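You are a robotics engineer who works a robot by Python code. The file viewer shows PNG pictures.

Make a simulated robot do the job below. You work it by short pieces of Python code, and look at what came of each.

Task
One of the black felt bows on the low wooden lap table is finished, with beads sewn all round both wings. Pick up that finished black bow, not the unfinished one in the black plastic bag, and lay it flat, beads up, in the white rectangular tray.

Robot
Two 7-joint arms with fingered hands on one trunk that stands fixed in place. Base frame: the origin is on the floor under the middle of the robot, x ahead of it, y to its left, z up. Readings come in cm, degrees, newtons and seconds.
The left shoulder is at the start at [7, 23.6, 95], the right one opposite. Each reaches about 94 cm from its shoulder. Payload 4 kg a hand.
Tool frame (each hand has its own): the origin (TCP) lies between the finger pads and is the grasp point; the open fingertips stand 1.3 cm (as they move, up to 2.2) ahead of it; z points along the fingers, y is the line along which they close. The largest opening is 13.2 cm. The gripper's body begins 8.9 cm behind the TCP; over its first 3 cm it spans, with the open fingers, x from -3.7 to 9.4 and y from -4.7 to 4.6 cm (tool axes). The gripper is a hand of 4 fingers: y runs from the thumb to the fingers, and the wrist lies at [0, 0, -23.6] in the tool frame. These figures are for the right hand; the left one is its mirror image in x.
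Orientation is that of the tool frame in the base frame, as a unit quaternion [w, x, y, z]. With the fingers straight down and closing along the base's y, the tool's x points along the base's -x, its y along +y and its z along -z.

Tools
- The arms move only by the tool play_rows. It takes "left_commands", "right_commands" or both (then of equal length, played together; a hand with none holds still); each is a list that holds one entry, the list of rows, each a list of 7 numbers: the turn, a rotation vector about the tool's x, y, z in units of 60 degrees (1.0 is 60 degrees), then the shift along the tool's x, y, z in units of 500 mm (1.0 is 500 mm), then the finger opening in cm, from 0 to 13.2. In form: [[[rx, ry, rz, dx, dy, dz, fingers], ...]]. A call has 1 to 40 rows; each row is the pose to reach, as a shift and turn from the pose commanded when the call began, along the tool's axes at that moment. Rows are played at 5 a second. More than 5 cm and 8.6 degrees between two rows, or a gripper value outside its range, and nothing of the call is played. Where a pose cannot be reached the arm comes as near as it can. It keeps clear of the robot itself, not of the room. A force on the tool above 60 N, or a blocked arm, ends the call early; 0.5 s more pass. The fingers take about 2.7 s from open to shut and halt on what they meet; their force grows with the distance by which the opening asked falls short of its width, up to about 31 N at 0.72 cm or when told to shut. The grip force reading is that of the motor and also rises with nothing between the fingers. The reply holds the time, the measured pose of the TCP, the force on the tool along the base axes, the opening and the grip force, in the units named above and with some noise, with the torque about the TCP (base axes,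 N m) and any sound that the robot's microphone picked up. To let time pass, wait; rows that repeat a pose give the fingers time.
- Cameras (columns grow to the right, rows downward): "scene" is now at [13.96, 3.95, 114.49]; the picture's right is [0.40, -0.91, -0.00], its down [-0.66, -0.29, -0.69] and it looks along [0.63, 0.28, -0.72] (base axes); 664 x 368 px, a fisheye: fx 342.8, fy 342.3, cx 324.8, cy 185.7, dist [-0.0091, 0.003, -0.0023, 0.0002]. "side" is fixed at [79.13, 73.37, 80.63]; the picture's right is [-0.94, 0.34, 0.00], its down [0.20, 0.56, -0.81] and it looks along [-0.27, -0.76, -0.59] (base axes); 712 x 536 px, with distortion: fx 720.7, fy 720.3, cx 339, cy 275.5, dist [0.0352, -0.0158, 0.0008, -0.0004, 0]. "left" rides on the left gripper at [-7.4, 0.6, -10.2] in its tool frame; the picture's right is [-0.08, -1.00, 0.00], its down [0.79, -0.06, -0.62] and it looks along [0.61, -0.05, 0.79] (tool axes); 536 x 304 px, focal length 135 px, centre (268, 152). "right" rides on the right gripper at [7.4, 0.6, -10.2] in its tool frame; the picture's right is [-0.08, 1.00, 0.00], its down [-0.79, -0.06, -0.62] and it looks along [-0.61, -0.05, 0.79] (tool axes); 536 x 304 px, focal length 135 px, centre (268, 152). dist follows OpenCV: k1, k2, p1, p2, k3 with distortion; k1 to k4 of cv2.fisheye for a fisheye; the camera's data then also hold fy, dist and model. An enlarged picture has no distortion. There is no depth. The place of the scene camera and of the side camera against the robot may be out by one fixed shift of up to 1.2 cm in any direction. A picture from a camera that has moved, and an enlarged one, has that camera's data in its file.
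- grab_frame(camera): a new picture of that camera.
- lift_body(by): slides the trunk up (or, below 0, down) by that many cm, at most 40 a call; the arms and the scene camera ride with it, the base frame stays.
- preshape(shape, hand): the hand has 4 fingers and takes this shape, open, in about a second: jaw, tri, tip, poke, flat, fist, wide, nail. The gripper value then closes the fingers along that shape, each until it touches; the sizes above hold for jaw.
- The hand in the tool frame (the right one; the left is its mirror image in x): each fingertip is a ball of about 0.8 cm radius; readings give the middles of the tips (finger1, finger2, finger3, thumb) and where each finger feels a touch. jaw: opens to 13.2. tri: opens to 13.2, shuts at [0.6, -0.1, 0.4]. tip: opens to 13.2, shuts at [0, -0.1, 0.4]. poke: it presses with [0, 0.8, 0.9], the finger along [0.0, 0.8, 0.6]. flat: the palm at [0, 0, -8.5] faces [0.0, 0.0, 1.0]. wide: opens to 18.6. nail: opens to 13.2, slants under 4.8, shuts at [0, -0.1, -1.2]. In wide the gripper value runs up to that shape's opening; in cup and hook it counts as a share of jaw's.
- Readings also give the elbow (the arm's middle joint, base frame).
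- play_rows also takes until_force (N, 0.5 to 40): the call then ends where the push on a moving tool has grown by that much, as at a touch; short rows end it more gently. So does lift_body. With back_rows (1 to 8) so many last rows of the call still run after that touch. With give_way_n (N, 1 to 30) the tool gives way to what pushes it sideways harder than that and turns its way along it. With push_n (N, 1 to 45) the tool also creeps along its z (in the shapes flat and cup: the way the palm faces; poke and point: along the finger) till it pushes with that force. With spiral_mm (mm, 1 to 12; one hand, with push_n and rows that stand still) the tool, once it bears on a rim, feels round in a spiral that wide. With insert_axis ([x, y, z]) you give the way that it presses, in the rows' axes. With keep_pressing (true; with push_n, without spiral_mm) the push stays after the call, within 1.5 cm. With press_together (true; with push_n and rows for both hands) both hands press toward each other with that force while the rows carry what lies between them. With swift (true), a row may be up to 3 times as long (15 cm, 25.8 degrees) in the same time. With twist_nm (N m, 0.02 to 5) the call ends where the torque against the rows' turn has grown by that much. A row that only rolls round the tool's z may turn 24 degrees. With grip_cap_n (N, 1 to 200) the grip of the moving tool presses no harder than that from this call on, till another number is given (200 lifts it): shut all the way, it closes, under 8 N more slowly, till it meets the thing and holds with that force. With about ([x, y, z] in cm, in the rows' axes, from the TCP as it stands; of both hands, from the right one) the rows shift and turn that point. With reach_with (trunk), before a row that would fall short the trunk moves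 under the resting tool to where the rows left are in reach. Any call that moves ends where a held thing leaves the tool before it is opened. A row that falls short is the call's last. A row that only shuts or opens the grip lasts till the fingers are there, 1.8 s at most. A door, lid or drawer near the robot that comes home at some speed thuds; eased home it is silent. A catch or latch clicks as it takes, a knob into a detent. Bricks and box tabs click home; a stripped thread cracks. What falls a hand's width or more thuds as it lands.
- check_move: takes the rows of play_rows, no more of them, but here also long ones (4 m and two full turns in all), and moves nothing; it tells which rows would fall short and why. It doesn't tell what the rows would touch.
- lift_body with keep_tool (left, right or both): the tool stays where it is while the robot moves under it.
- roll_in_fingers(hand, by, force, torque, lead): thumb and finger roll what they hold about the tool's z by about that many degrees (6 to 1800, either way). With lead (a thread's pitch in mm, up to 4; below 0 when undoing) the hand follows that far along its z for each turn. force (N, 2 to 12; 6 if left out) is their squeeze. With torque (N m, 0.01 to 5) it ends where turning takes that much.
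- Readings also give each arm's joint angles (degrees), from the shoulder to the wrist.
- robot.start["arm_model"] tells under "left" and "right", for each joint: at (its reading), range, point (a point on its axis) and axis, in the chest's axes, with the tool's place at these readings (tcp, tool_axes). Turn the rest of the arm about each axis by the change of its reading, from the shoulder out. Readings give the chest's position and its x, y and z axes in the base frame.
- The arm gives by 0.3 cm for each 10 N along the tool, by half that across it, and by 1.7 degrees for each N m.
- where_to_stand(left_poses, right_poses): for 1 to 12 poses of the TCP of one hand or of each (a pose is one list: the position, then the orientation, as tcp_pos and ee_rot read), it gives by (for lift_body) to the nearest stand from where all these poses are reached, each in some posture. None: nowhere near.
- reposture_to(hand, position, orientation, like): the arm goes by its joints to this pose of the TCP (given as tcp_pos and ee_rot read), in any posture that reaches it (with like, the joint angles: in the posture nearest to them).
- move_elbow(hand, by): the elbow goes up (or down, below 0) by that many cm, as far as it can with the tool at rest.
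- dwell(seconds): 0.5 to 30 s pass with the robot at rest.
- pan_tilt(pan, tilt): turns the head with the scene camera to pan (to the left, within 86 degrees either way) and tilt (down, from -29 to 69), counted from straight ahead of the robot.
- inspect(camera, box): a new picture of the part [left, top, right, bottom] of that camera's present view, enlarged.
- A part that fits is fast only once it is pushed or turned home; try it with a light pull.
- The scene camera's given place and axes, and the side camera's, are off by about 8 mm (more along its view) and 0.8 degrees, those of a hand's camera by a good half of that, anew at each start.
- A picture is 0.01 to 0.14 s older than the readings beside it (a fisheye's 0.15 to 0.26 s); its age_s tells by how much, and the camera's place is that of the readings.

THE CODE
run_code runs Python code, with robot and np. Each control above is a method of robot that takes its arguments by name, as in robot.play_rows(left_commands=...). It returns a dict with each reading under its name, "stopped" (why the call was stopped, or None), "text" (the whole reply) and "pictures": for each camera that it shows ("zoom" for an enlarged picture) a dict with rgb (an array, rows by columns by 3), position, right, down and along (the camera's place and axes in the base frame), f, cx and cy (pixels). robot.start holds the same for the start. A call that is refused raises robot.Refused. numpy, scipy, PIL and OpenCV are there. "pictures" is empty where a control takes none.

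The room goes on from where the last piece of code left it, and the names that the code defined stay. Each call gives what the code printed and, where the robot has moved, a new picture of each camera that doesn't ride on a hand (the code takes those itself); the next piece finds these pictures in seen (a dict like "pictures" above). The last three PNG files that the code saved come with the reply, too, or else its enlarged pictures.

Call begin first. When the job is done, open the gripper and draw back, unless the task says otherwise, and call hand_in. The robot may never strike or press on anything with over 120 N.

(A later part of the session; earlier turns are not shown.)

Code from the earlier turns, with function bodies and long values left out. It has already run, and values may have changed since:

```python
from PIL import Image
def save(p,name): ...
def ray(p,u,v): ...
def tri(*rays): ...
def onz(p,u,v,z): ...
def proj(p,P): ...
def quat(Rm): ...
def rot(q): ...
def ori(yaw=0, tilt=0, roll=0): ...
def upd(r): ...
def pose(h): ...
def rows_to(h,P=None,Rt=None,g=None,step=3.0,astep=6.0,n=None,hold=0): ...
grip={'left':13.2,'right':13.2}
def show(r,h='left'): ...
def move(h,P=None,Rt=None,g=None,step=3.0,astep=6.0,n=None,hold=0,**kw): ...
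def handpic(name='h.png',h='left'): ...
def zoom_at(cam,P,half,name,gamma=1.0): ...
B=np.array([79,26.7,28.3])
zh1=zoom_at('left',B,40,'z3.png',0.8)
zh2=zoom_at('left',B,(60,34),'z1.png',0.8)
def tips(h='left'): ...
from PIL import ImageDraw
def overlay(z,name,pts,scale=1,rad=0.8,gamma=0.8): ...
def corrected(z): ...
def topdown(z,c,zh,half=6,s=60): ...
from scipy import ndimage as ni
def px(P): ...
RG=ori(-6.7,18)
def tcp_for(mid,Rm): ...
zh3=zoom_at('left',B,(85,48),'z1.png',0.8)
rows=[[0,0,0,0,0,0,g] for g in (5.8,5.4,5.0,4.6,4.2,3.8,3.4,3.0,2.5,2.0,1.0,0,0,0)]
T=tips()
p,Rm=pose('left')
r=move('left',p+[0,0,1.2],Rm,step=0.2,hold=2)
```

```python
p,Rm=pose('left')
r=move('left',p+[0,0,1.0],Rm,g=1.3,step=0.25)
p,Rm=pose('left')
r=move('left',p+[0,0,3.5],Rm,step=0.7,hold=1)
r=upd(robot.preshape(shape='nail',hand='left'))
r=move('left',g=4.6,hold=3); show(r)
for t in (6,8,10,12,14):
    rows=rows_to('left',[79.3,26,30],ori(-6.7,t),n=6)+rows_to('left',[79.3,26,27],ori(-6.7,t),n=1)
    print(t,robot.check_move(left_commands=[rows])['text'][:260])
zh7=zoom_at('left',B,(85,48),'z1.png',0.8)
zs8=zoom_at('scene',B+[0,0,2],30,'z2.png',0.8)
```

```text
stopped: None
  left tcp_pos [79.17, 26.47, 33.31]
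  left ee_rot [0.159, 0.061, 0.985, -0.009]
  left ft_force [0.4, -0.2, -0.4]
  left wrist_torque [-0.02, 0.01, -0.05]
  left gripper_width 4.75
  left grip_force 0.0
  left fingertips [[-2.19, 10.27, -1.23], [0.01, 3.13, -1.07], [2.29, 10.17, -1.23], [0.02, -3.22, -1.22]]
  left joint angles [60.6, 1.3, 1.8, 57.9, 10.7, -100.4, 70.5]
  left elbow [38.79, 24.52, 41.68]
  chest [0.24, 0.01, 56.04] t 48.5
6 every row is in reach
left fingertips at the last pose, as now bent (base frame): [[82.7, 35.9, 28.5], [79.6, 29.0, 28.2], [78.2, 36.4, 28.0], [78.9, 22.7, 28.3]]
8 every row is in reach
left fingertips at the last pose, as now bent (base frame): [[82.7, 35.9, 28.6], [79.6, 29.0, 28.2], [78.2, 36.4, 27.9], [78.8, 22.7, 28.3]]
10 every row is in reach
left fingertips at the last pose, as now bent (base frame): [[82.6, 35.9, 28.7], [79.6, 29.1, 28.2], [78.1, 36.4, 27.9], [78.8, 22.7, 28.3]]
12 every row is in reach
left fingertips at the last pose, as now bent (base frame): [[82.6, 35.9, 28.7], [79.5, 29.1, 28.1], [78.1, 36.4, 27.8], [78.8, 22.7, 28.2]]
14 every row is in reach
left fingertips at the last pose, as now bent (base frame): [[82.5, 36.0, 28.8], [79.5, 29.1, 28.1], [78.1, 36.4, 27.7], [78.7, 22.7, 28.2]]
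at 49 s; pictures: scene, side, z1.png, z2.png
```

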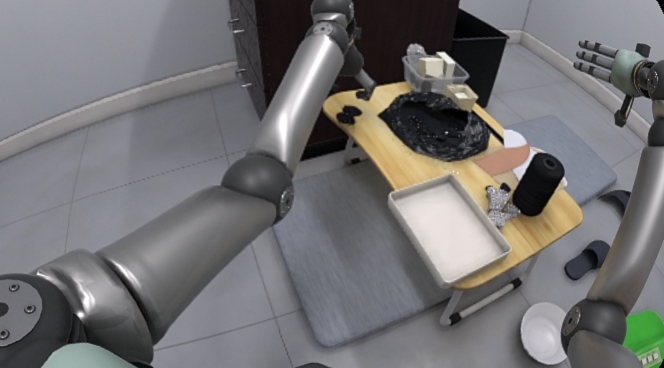

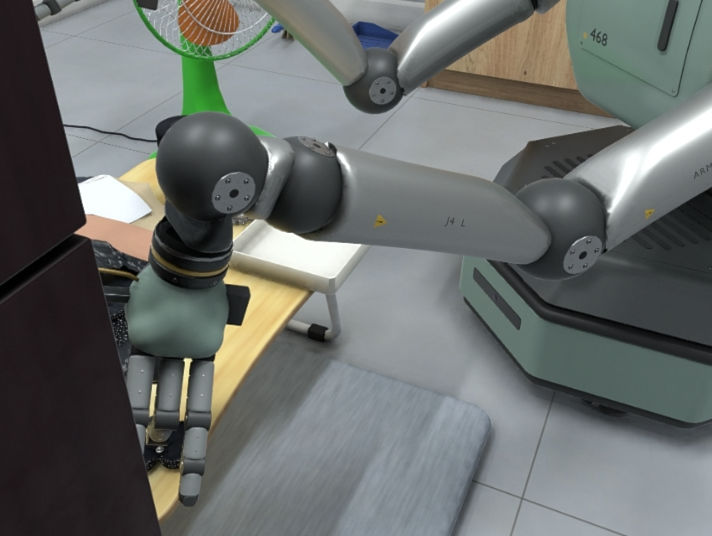

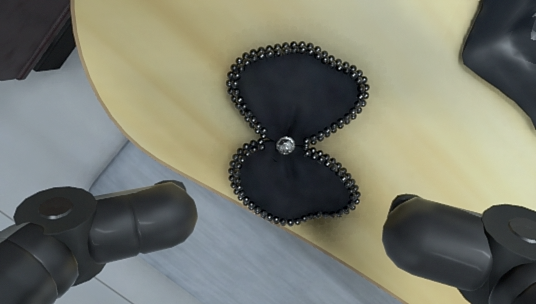

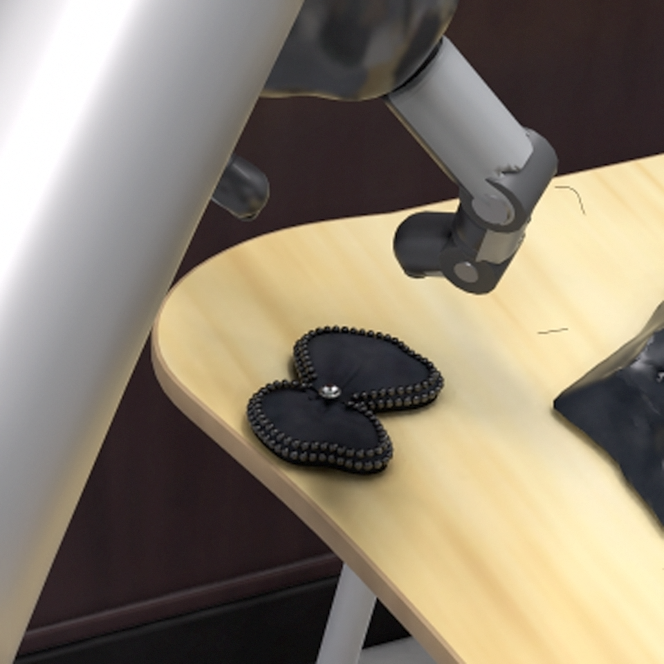

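```python
def seats_of(z,c,zh=27.9,rad=0.6,name='z1.png'):
    im,X,Y=topdown(corrected(z),c,zh)
    g=im.astype(float).mean(-1)
    m=(g<75)&(g>3)
    m=ni.binary_fill_holes(ni.binary_closing(m,iterations=4)); m=ni.binary_opening(m,iterations=3)
    lab,nn=ni.label(m); m=lab==lab[300,360]
    dist=ni.distance_transform_edt(~m)/60
    G=np.array([X[m].mean(),Y[m].mean()]); out=[]
    for sgn in (1,-1):
        ok=(dist>=rad)&(sgn*(Y-G[1])>0)
        dd=np.where(ok,np.hypot(X-G[0],Y-G[1]),99); i=np.unravel_index(dd.argmin(),dd.shape); out.append([X[i],Y[i]])
    out=np.array(out); v=out[0]-out[1]
    print('G',G,'seats',out,out.mean(0),np.linalg.norm(v),np.degrees(np.arctan2(-v[0],v[1])))
    I=Image.fromarray(im); d=ImageDraw.Draw(I)
    for s_ in out:
        u,v_=((c[1]+6-s_[1])*60,(c[0]+6-s_[0])*60); q=rad*60; d.ellipse([u-q,v_-q,u+q,v_+q],outline=(255,0,0))
    I.save(name); return out
s=seats_of(zh7,[79,26.1])
mid=s.mean(0); v=s[0]-s[1]; yaw=np.degrees(np.arctan2(-v[0],v[1]))
RG=ori(yaw,8)
def tcp_n(mid,Rm): return np.array(mid,float)-Rm.apply([0,-0.05,-0.3])
r=move('left',tcp_n([mid[0],mid[1],29.6],RG),RG,step=0.6,astep=1.2,hold=3); show(r)
print(tips())
zh8=zoom_at('left',B,(85,48),'z2.png',0.8)
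zs9=zoom_at('scene',B+[0,0,1],30,'z3.png',0.8)
```

```text
G [79.57 25.91] seats [[80.13 28.4 ]
 [79.38 24.  ]] [79.76 26.2 ] 4.463462781294364 -9.673355432403492
stopped: None
  left tcp_pos [80.06, 26.19, 29.2]
  left ee_rot [0.07, 0.083, 0.994, -0.005]
  left ft_force [0.0, -0.8, 0.1]
  left wrist_torque [0.01, 0.0, -0.01]
  left gripper_width 4.76
  left grip_force 0.0
  left fingertips [[-2.19, 10.27, -1.23], [0.01, 3.13, -1.07], [2.29, 10.17, -1.23], [0.02, -3.22, -1.22]]
  left joint angles [71.7, 1.4, 1.3, 31.0, 7.9, -94.7, 70.7]
  left elbow [41.01, 24.63, 48.24]
  chest [0.25, 0.01, 56.04] t 51.0
[[83.73 35.98 30.74]
 [80.42 29.3  30.26]
 [79.34 36.62 30.11]
 [79.34 23.04 30.4 ]]
at 51 s; pictures: scene, side, z1.png, z2.png, z3.png
```

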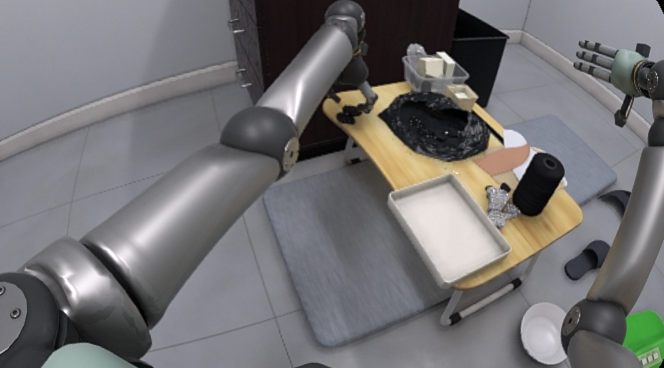

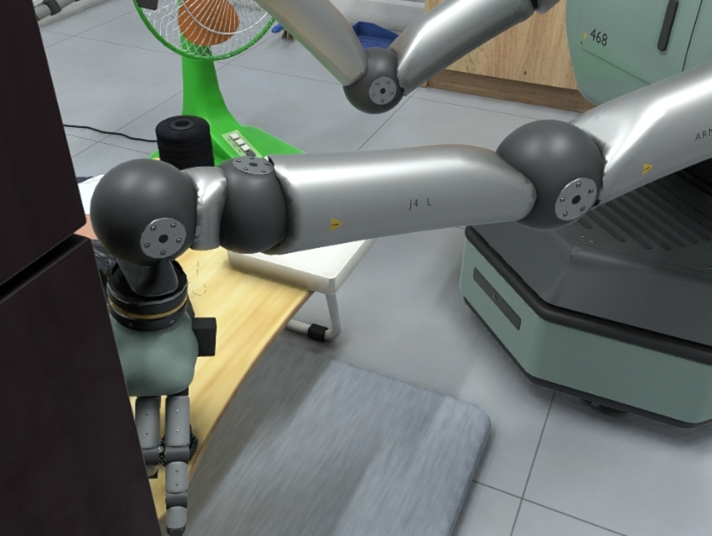

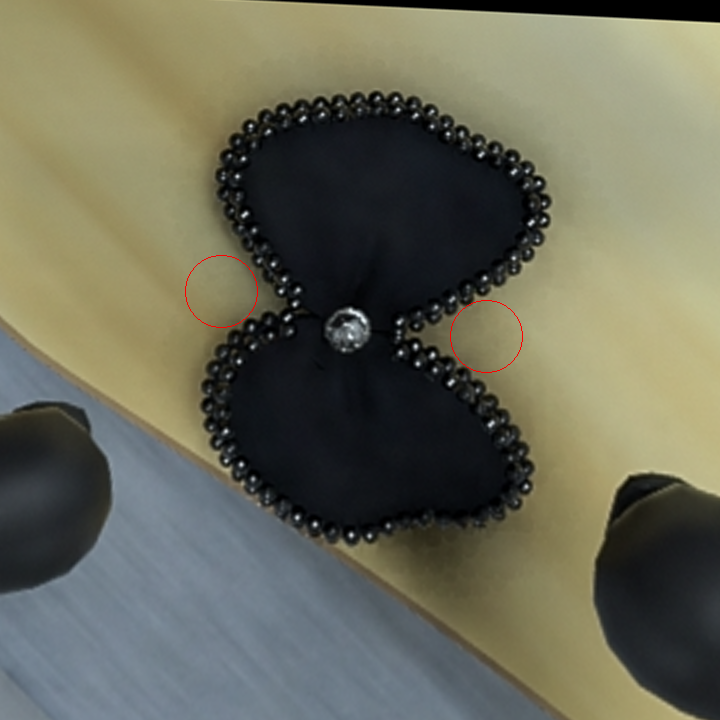

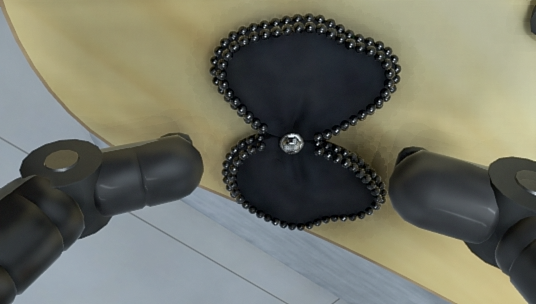

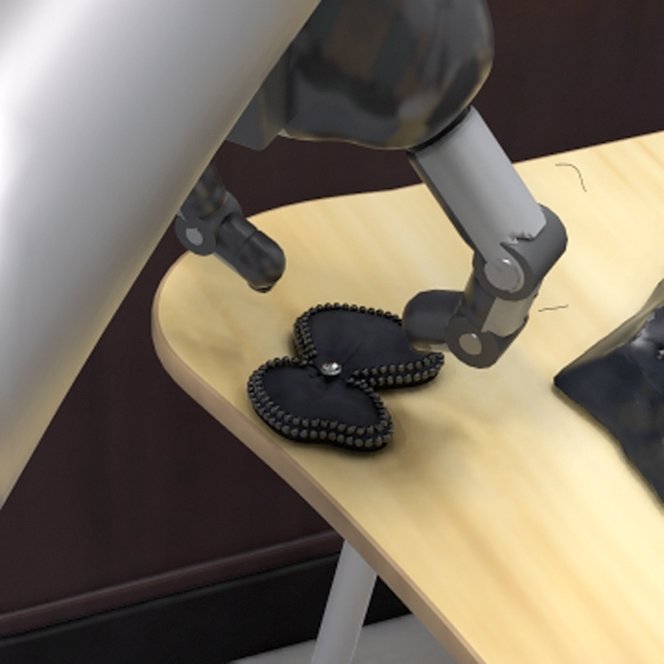

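```python
s=seats_of(zh8,[79,26.1],name='z3.png')
mid2=(s.mean(0)+mid)/2; print(mid2)
r=move('left',tcp_n([mid2[0],mid2[1],28.2],RG),RG,step=0.25,until_force=2.5); show(r); print(r.get('left_touch'))
if not r['stopped']:
    r=move('left',tcp_n([mid2[0],mid2[1],26.6],RG),RG,step=0.1,until_force=2.5); show(r); print(r.get('left_touch'))
print(tips())
zh9=zoom_at('left',B,(85,48),'z1.png',0.8)
zs10=zoom_at('scene',B+[0,0,1],30,'z2.png',0.8)
```

```text
G [79.1  24.95] seats [[80.32 28.42]
 [79.83 23.18]] [80.07 25.8 ] 5.255605473100969 -5.27667946781952
[79.92 26.  ]
stopped: None
  left tcp_pos [79.9, 26.08, 28.04]
  left ee_rot [0.07, 0.084, 0.994, -0.005]
  left ft_force [0.1, 0.1, 0.2]
  left wrist_torque [-0.01, -0.01, -0.03]
  left gripper_width 4.76
  left grip_force 0.0
  left fingertips [[-2.19, 10.27, -1.23], [0.01, 3.13, -1.07], [2.29, 10.17, -1.23], [0.02, -3.22, -1.22]]
  left joint angles [70.6, 1.2, 1.4, 31.2, 8.1, -93.8, 70.6]
  left elbow [40.78, 24.54, 47.61]
  chest [0.25, 0.01, 56.04] t 52.7
None
stopped: stopped in row 16 (left hand): the force on the tool changed by as much as was asked; the commanded pose now lies on the row's line, as far along as the tool got
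  left tcp_pos [80.04, 26.05, 26.76]
  left ee_rot [0.07, 0.084, 0.994, -0.005]
  left ft_force [-0.4, -0.3, -0.2]
  left wrist_torque [0.0, 0.02, 0.01]
  left gripper_width 4.36
  left grip_force 0.0
  left fingertips [[-2.19, 10.27, -1.23], [0.01, 3.13, -1.07], [2.29, 10.17, -1.23], [0.02, -3.22, -1.22]]
  left joint angles [70.1, 1.1, 1.6, 30.3, 8.1, -92.3, 70.5]
  left elbow [40.81, 24.02, 47.22]
  chest [0.24, 0.0, 56.04] t 56.4
[None, [0.51, 2.7, -0.31], None, None]
[[83.73 35.84 28.3 ]
 [80.41 29.16 27.82]
 [79.34 36.48 27.68]
 [79.31 22.91 27.96]]
at 56 s; pictures: scene, side, z3.png, z1.png, z2.png
```

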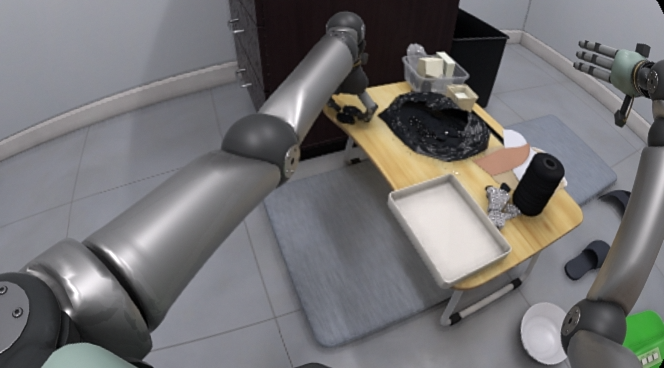

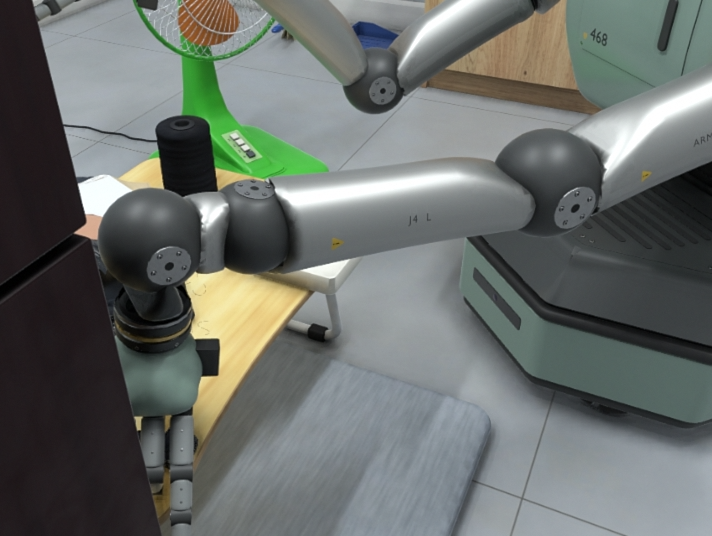

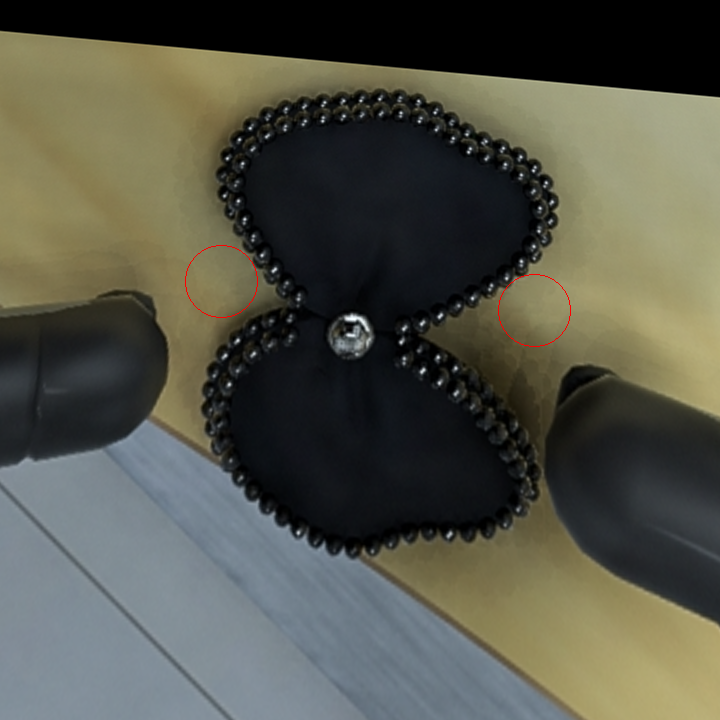

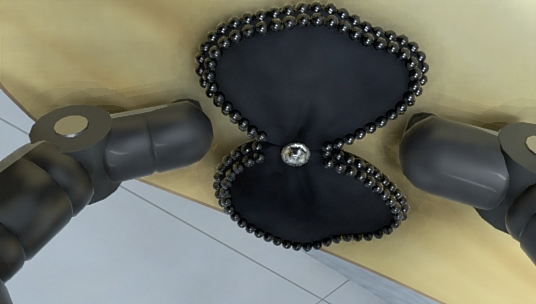

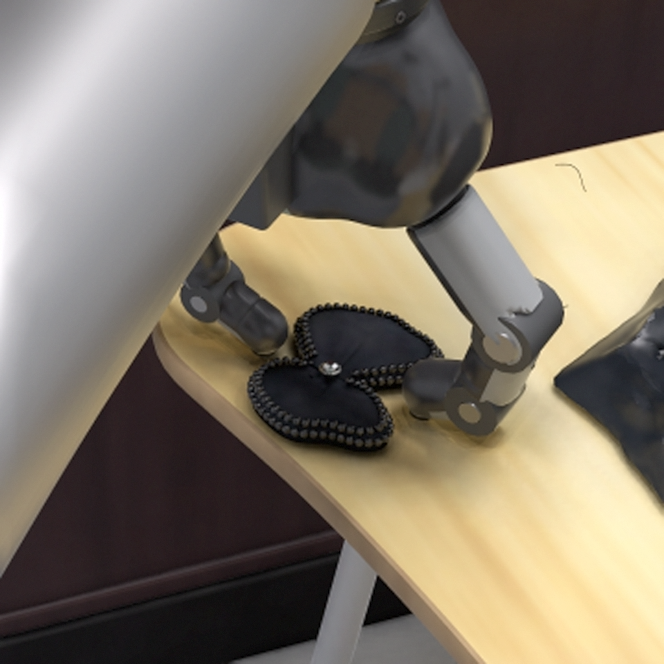

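```python
r=upd(robot.play_rows(left_commands=[[[0,0,0,0,0,0,4.4]]*4],push_n=3)); show(r); print(r.get('left_touch'))
r=upd(robot.play_rows(left_commands=[[[0,0,0,0,0,0,0]]*6],push_n=3,grip_cap_n=5)); grip['left']=0
show(r); print(r.get('left_touch')); print(tips())
zh10=zoom_at('left',B,(85,48),'z1.png',0.8)
zs11=zoom_at('scene',B+[0,0,1],30,'z2.png',0.8)
```

```text
stopped: None
  left tcp_pos [80.07, 25.99, 26.74]
  left ee_rot [0.07, 0.083, 0.994, -0.004]
  left ft_force [-0.5, 1.0, 2.4]
  left wrist_torque [0.02, 0.01, 0.01]
  left gripper_width 4.28
  left grip_force 0.1
  left fingertips [[-2.19, 10.27, -1.23], [0.0, 2.97, -1.08], [2.29, 10.17, -1.23], [0.01, -3.2, -1.26]]
  left joint angles [70.3, 1.2, 1.5, 29.9, 8.1, -92.1, 70.6]
  left elbow [40.55, 24.33, 47.18]
  chest [0.23, 0.0, 56.04] t 57.3
[None, [0.51, 2.55, -0.37], None, None]
stopped: None
  left tcp_pos [79.97, 26.03, 26.65]
  left ee_rot [0.07, 0.083, 0.994, -0.005]
  left ft_force [0.5, -0.4, 3.7]
  left wrist_torque [-0.01, 0.05, -0.01]
  left gripper_width 2.38
  left grip_force 4.3
  left fingertips [[-2.29, 9.8, -0.79], [-0.07, 1.74, -1.08], [2.33, 9.8, -0.92], [0.06, -2.29, -1.29]]
  left joint angles [70.3, 1.2, 1.7, 29.7, 8.1, -91.9, 70.5]
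  left elbow [40.71, 24.4, 47.2]
  chest [0.23, -0.01, 56.05] t 59.0
[None, [0.13, 1.38, -0.61], None, [0.14, -1.65, -0.61]]
[[83.72 35.34 27.77]
 [80.18 27.76 27.73]
 [79.19 36.1  27.25]
 [79.35 23.81 27.92]]
at 59 s; pictures: scene, side, z1.png, z2.png
```

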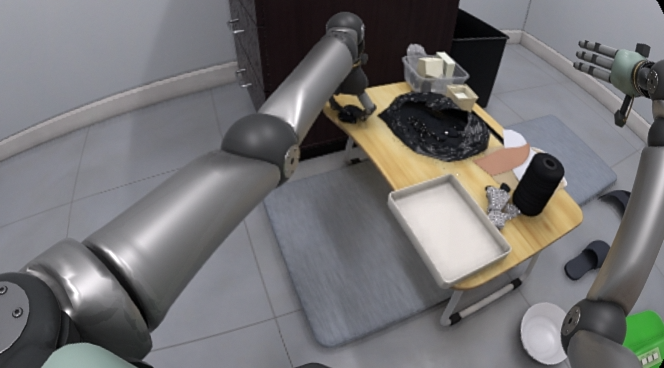

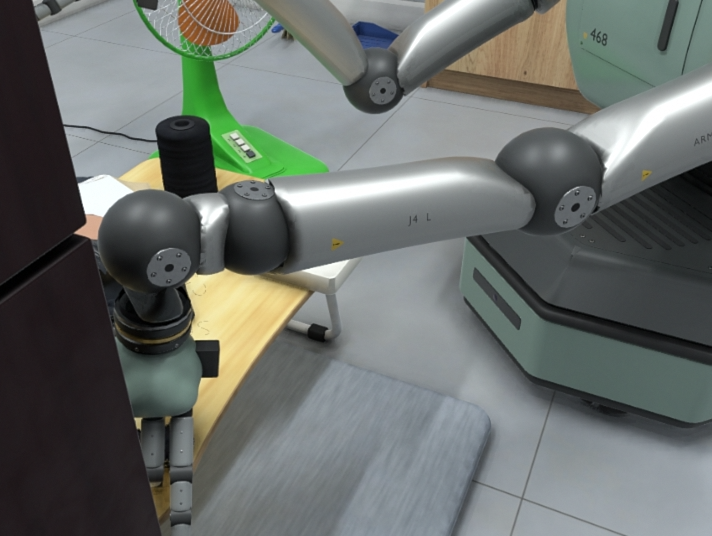

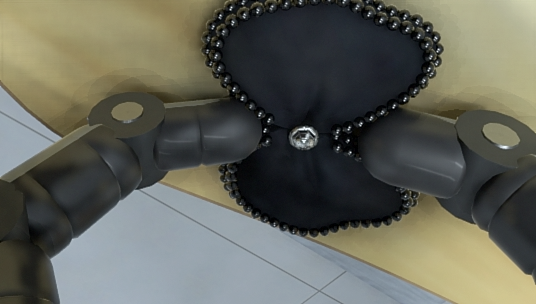

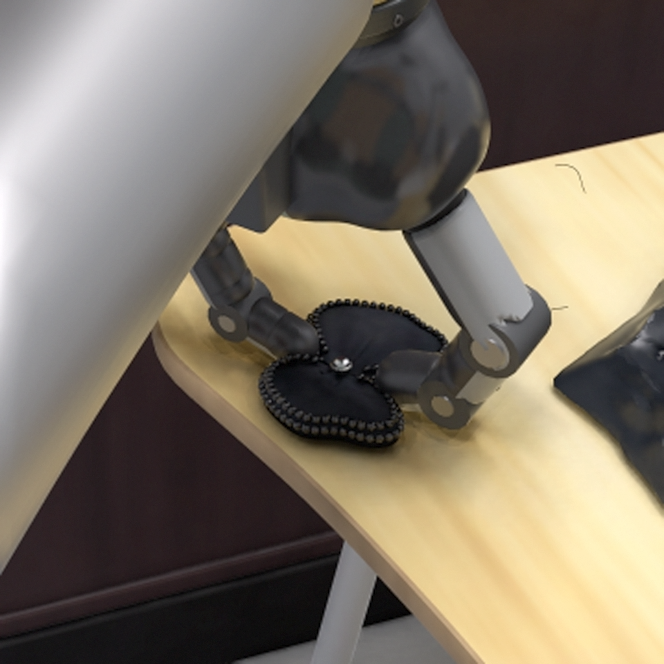

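```python
p,Rm=pose('left'); Pg=p.copy(); Rg=Rm
r=move('left',p+[0,0,1.6],Rm,step=0.3,hold=3); show(r); print(r.get('left_touch'))
zh11=zoom_at('left',B+[0.6,-0.6,1],(90,51),'z1.png',0.8)
zs12=zoom_at('scene',B+[0,0,1],30,'z2.png',0.8)
```

```text
stopped: None
  left tcp_pos [80.03, 26.07, 28.23]
  left ee_rot [0.07, 0.084, 0.994, -0.005]
  left ft_force [-0.2, 0.8, -0.3]
  left wrist_torque [0.02, -0.01, 0.0]
  left gripper_width 1.95
  left grip_force 2.6
  left fingertips [[-2.26, 9.17, -0.48], [-0.06, 1.67, -1.13], [2.25, 9.02, -0.27], [0.07, -2.1, -1.17]]
  left joint angles [70.9, 1.2, 1.4, 31.0, 8.4, -93.8, 70.3]
  left elbow [40.68, 24.24, 47.53]
  chest [0.25, 0.0, 56.04] t 61.0
[None, [-0.02, 1.35, -0.55], None, [-0.03, -1.63, -0.64]]
at 61 s; pictures: scene, side, z1.png, z2.png
```

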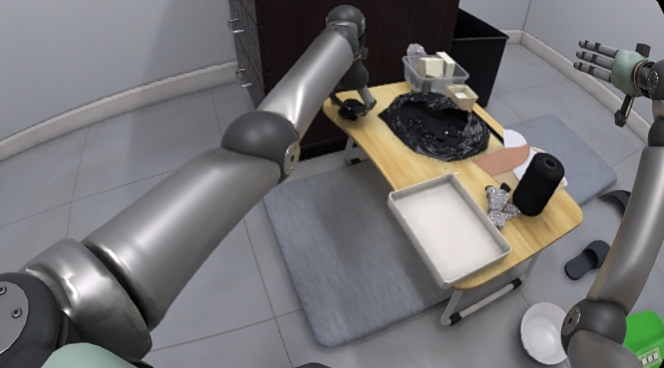

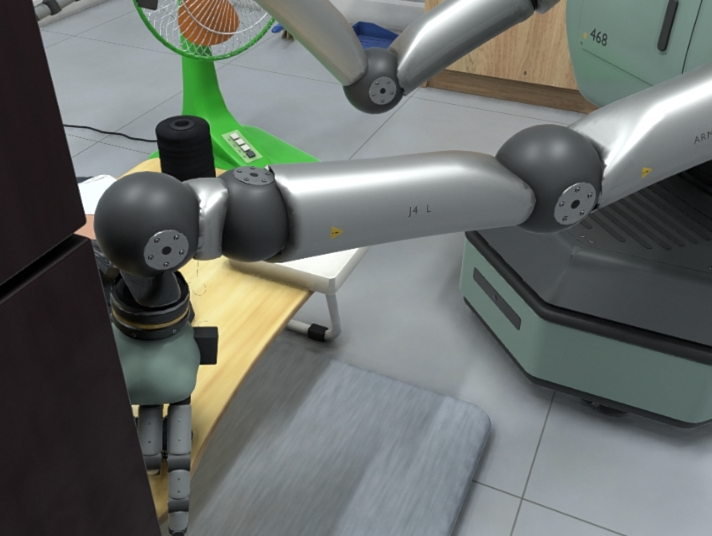

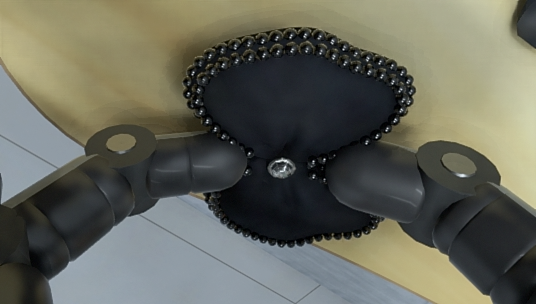

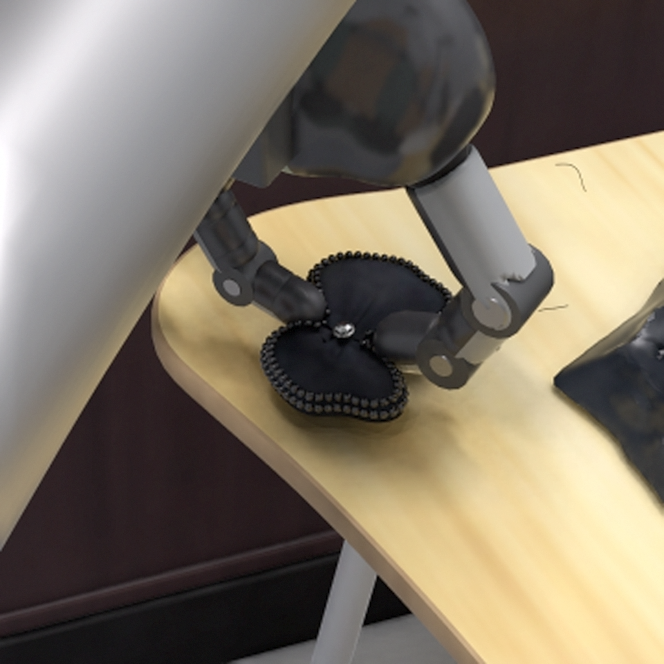

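```python
r=upd(robot.dwell(seconds=1.5)); print(r['left_gripper_width'],r['left_grip_force'],r.get('left_touch'))
p,Rm=pose('left')
r=move('left',[78.5,24.5,34.0],Rm,step=0.6,hold=2); show(r); print(r.get('left_touch'))
rows=rows_to('left',[69,13,35],ori(-25,8),n=20)
print(robot.check_move(left_commands=[rows])['text'][:400])
p,Rm=pose('left')
zh12=zoom_at('left',p+[0,0,0.8],(90,51),'z1.png',0.8)
zs13=zoom_at('scene',p+[0,0,0.8],30,'z2.png',0.8)
zd13=zoom_at('side',p+[0,0,0.8],(80,60),'z3.png',0.8)
```

```text
1.95 2.9 [None, [0.04, 1.33, -0.48], None, [0.0, -1.65, -0.59]]
stopped: None
  left tcp_pos [78.48, 24.54, 33.92]
  left ee_rot [0.066, 0.083, 0.994, -0.008]
  left ft_force [-0.2, -0.1, 0.8]
  left wrist_torque [0.02, -0.02, 0.02]
  left gripper_width 1.95
  left grip_force 2.5
  left fingertips [[-2.32, 9.07, -0.32], [-0.06, 1.67, -1.13], [2.25, 9.02, -0.27], [0.07, -2.1, -1.17]]
  left joint angles [70.3, 0.5, -1.1, 41.5, 10.6, -104.3, 70.2]
  left elbow [40.87, 23.7, 47.46]
  chest [0.25, 0.0, 56.04] t 65.6
[None, [-0.04, 1.3, -0.4], None, [-0.02, -1.78, -0.6]]
left hand would fall short: row 12, 13, 14, 15, 16, 17, 18, 19, 20 (row 12: joint 6 at its end (1 is at the shoulder); short by 0.8 cm and 1.0 degrees; another posture of the arm reaches the last pose; with reach_with the robot looks for a place from which the rows are in reach)
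left fingertips at the last pose, as now bent (base frame): [[74.8, 20.3, 35.7], [69.5, 14.6, 36.1], [70.6, 22.1, 35.0],
at 66 s; pictures: scene, side, z1.png, z2.png, z3.png
```

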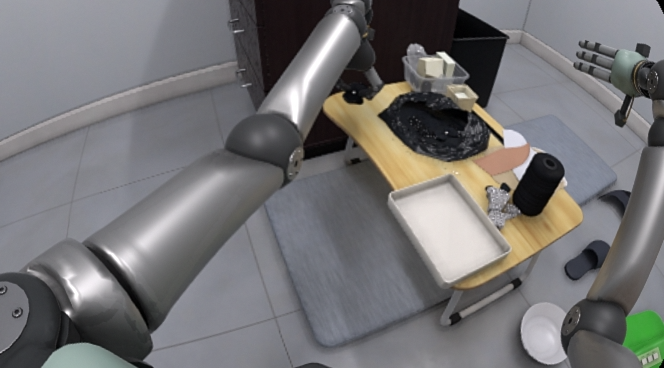

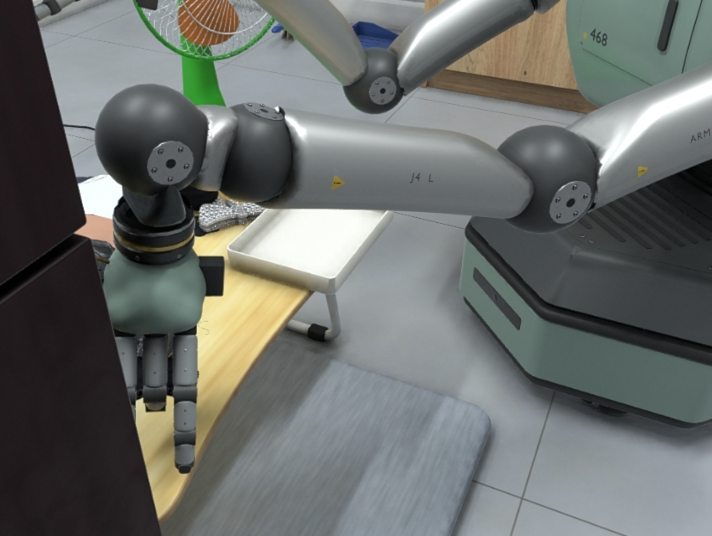

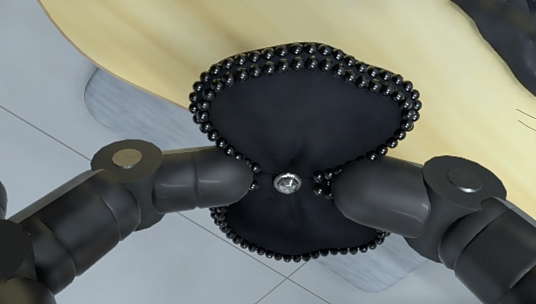

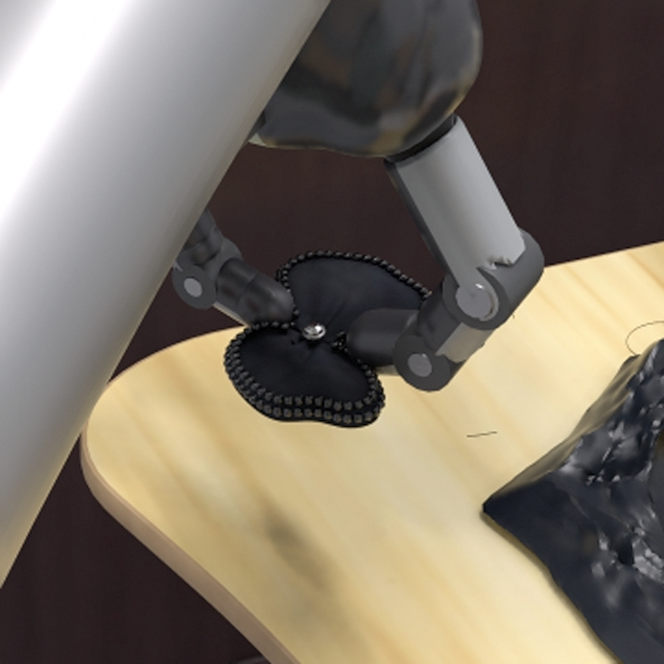

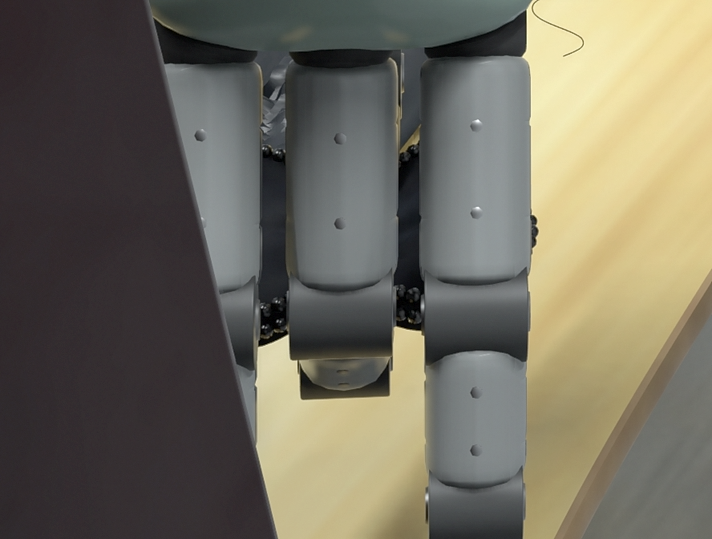

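```python
def brief(r):
    print(r.get('stopped'),r['left_tcp_pos'],r['left_gripper_width'],r['left_grip_force'],r.get('left_touch'),r['left_joint angles'],r['left_elbow'],r['chest position'])
rows=rows_to('left',[74.5,19.5,34],ori(-17,8),n=10)
t=robot.check_move(left_commands=[rows])['text']; print(t[:200])
if t.startswith('every'):
    r=move('left',[74.5,19.5,34],ori(-17,8),n=10,hold=1); brief(r)
    r=upd(robot.lift_body(by=12,keep_tool='left')); brief(r)
    rows=rows_to('left',[65,9,35],ori(-32,8),n=20)
    print(robot.check_move(left_commands=[rows])['text'][:300])
p,Rm=pose('left')
zh12=zoom_at('left',p+[0,0,0.8],(90,51),'z1.png',0.8)
```

```text
every row is in reach
left fingertips at the last pose, as now bent (base frame): [[79.2, 27.5, 34.7], [74.8, 21.1, 35.1], [74.9, 28.8, 34.0], [73.6, 17.5, 35.2]]
None [74.45, 19.53, 34.04] 1.93 3.4 [None, [-0.01, 1.31, -0.47], None, [-0.01, -1.63, -0.55]] [60.7, -2.3, -4.0, 60.6, 10.5, -113.4, 67.5] [38.86, 22.0, 42.04] [0.24, 0.0, 56.04]
None [74.45, 19.48, 33.99] 1.93 3.0 [None, [0.01, 1.29, -0.56], None, [-0.03, -1.59, -0.67]] [51.7, -3.1, -2.5, 57.5, 9.7, -101.3, 67.2] [36.27, 21.53, 48.85] [0.2, -0.05, 67.89]
every row is in reach
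left fingertips at the last pose, as now bent (base frame): [[71.7, 15.6, 35.8], [65.7, 10.5, 36.1], [67.8, 17.9, 35.0], [63.7, 7.3, 36.3]]
at 70 s; pictures: scene, side, z1.png
```

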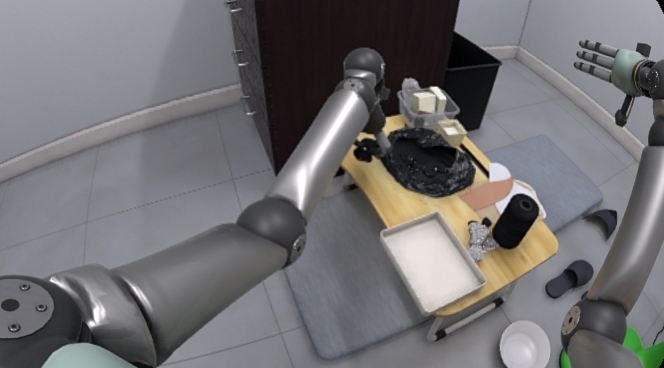

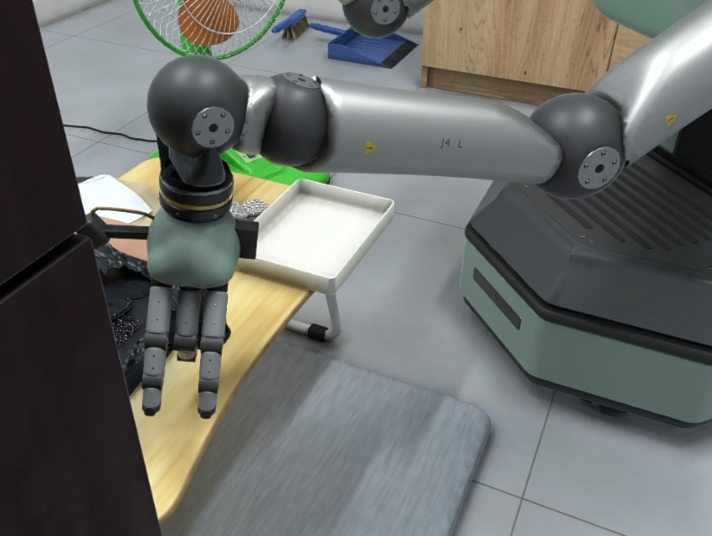

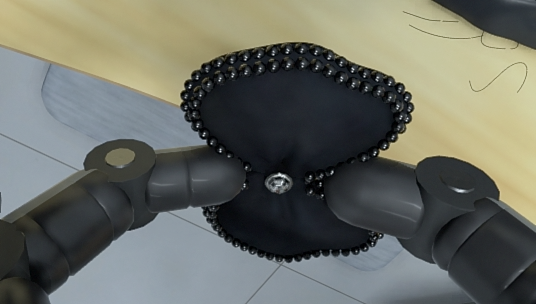

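```python
r=move('left',[65,9,35],ori(-32,8),n=20,hold=1); brief(r)
if not r['stopped']:
    r=upd(robot.lift_body(by=10,keep_tool='left')); brief(r)
    rows=rows_to('left',[54,-3.5,35],ori(-45.4,6),n=22)
    t=robot.check_move(left_commands=[rows])['text']; print(t[:300])
    if t.startswith('every'):
        r=move('left',[54,-3.5,35],ori(-45.4,6),n=22,hold=2); brief(r)
h14=handpic('z1.png')
TC=np.array([55,-2.6,29])
zs14=zoom_at('scene',TC,75,'z2.png')
zd14=zoom_at('side',TC+[0,0,2],(120,90),'z3.png')
```

```text
None [64.94, 8.87, 35.05] 1.93 2.2 [None, [0.04, 1.27, -0.46], None, [0.04, -1.61, -0.58]] [37.9, -8.2, -12.2, 82.7, 8.2, -113.6, 65.2] [30.8, 18.07, 42.67] [0.18, -0.07, 67.89]
None [64.95, 8.94, 34.91] 1.93 3.1 [None, [-0.01, 1.28, -0.5], None, [0.02, -1.61, -0.66]] [31.7, -8.2, -11.4, 75.4, 7.9, -100.2, 64.0] [27.55, 18.08, 50.78] [0.39, -0.06, 78.15]
every row is in reach
left fingertips at the last pose, as now bent (base frame): [[62.1, 1.3, 35.6], [55.2, -2.2, 36.2], [58.8, 4.5, 35.2], [52.5, -4.9, 36.3]]
None [54.12, -3.52, 35.27] 1.93 3.1 [None, [0.01, 1.28, -0.49], None, [0.0, -1.6, -0.61]] [23.9, -9.6, -34.3, 87.2, 24.2, -107.2, 57.4] [23.29, 16.19, 47.91] [0.36, -0.08, 78.18]
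at 82 s; pictures: scene, side, z1.png, z2.png, z3.png
```

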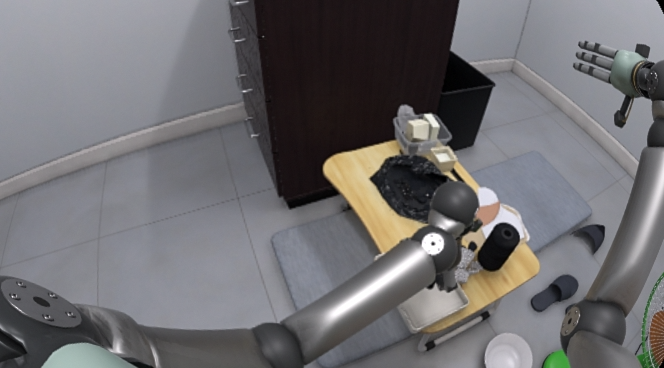

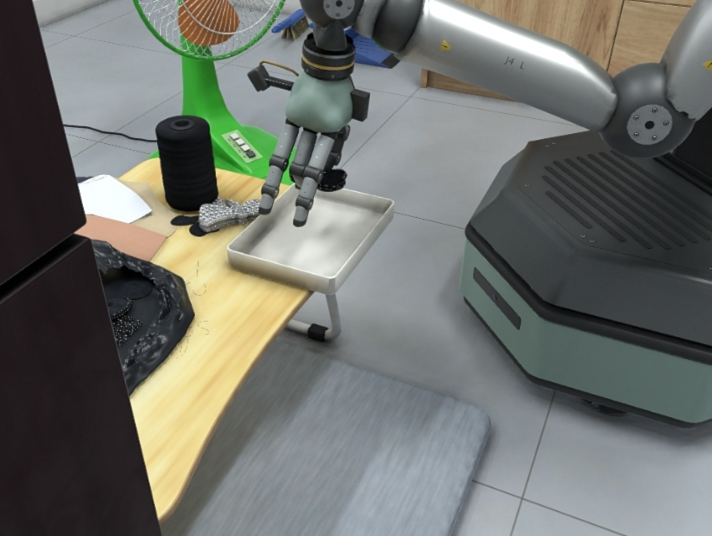

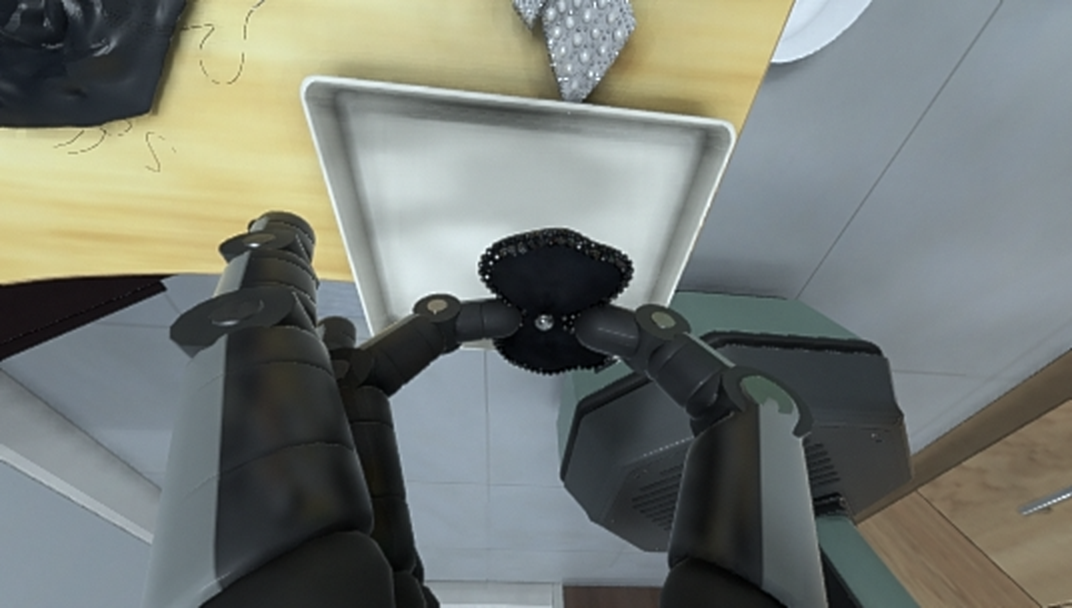

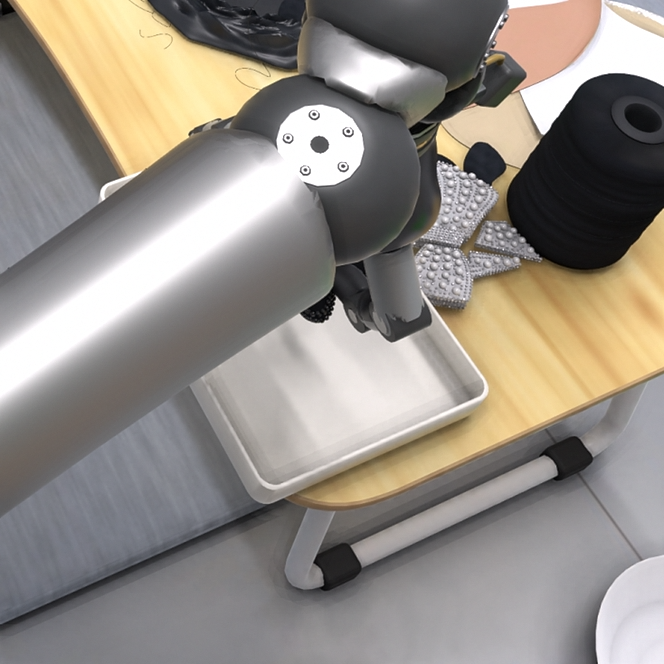

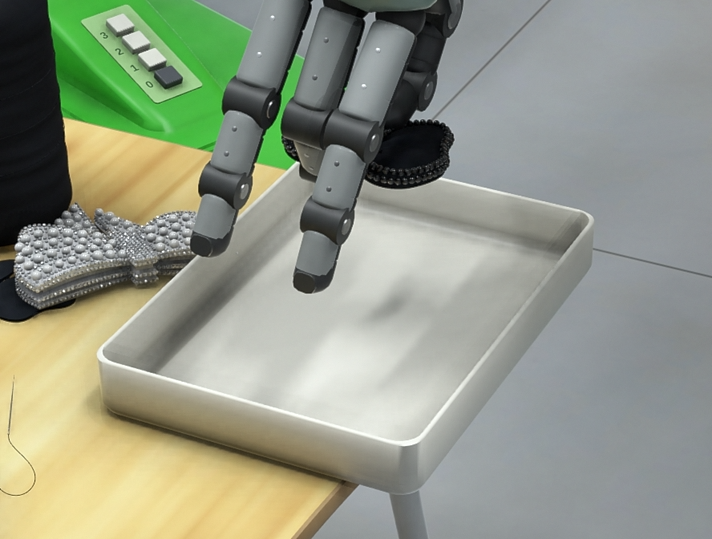

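```python
hc=corrected(h14); p,Rm=pose('left')
print('FL',tri(ray(hc,307/2,81/2),ray(zd14,100,353)),'FR',tri(ray(hc,732/2,125/2),ray(zs14,487,392)))
ey=Rm.apply([0,1,0]); ey[2]=0; ey/=np.linalg.norm(ey); ex=np.array([ey[1],-ey[0],0])
for n,uv in dict(l1=(303,100),l2=(370,332),r1=(734,142),r2=(672,295),f1=(325,78),f2=(715,120),n=(475,349)).items():
    P=onz(hc,uv[0]/2,uv[1]/2,30.1); print(n,P,'fwd %.2f left %.2f'%((P-p)@ex,(P-p)@ey))
for n,uv in dict(FL=(100,353),NL=(414,444),NR=(592,215)).items():
    P=onz(zd14,*uv,30.1); print(n,P,'fwd %.2f left %.2f'%((P-p)@ex,(P-p)@ey))
overlay(zd14,'z1.png',tips(),gamma=1)
show(r)
zh15=zoom_at('left',p+[0,0,0.8],(90,51),'z2.png',0.8)
```

```text
FL (array([67.02, -1.31, 30.38]), [np.float64(0.26363681373402587), np.float64(0.26363681373401593)]) FR (array([ 53.04, -14.69,  29.93]), [np.float64(0.6503207463398647), np.float64(0.6503207463398627)])
l1 [67.24 -0.43 30.1 ] fwd 7.07 left 11.47
l2 [57.78  9.4  30.1 ] fwd -6.57 left 11.71
r1 [ 52.36 -15.13  30.1 ] fwd 6.99 left -9.44
r2 [46.12 -8.74 30.1 ] fwd -1.94 left -9.35
f1 [66.97 -1.97 30.1 ] fwd 7.97 left 10.19
f2 [ 53.9  -14.76  30.1 ] fwd 7.80 left -8.09
n [51.63  4.85 30.1 ] fwd -7.69 left 4.14
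FL [66.74 -1.5  30.1 ] fwd 7.47 left 10.37
NL [56.48  9.06 30.1 ] fwd -7.25 left 10.55
NR [42.75 -4.92 30.1 ] fwd -7.03 left -9.04
stopped: None
  left tcp_pos [54.12, -3.52, 35.27]
  left ee_rot [0.05, 0.383, 0.922, -0.022]
  left ft_force [0.4, 0.3, -0.2]
  left wrist_torque [0.01, 0.0, -0.01]
  left gripper_width 1.93
  left grip_force 3.1
  left fingertips [[-2.17, 9.03, -0.28], [-0.06, 1.67, -1.13], [2.25, 9.02, -0.27], [0.01, -2.03, -1.25]]
  left joint angles [23.9, -9.6, -34.3, 87.2, 24.2, -107.2, 57.4]
  left elbow [23.29, 16.19, 47.91]
  chest [0.36, -0.08, 78.18] t 82.3
at 82 s; pictures: z1.png, z2.png
```

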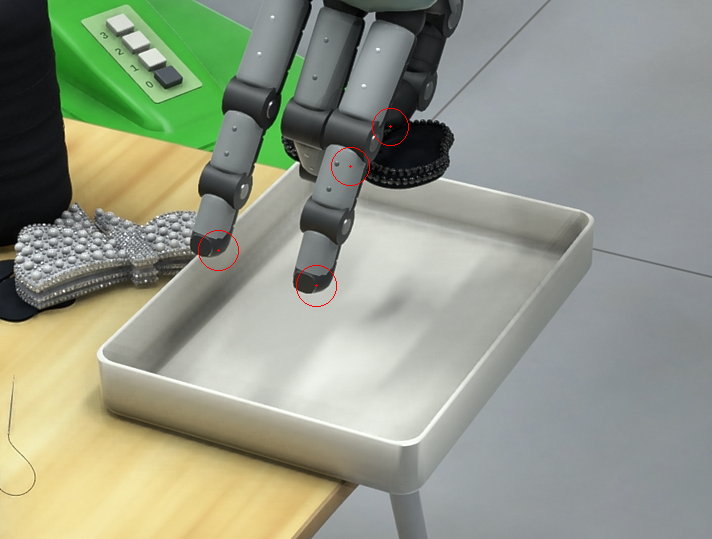

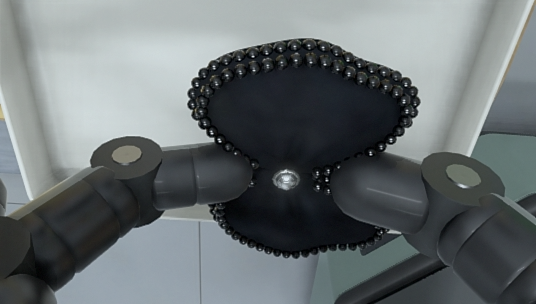

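```python
P=onz(hc,345/2,281/2,27.0); print('table edge fwd',(P-p)@ex)
PT=p-1.25*ey+0.8*ex
RT=ori(-45.4,0,4)
rows=rows_to('left',[PT[0],PT[1],32],RT,n=8)+rows_to('left',[PT[0],PT[1],27],RT,n=1)
t=robot.check_move(left_commands=[rows])['text']; print(t[:400])
if t.startswith('every'):
    r=move('left',[PT[0],PT[1],32],RT,n=8,hold=1); brief(r)
    r=move('left',[PT[0],PT[1],29.0],RT,step=0.35,until_force=2.0); brief(r)
    print(tips())
h15=handpic('z1.png')
zs15=zoom_at('scene',[PT[0],PT[1],29],55,'z2.png')
zd15=zoom_at('side',TC+[0,0,1],(100,75),'z3.png')
```

```text
table edge fwd -4.18569314592062
left hand would fall short: row 9 (row 9: the arm would meet the robot's body; short by 4.9 cm and 0.0 degrees; the last pose is in reach with the trunk moved by -5.0 cm; with reach_with the robot looks for a place from which the rows are in reach)
left fingertips at the last pose, as now bent (base frame): [[61.8, -0.2, 27.8], [54.9, -3.8, 28.1], [58.5, 3.0, 27.8], [52.2, -6.4, 27.9]]
at 82 s; pictures: scene, side, z1.png, z2.png, z3.png
```

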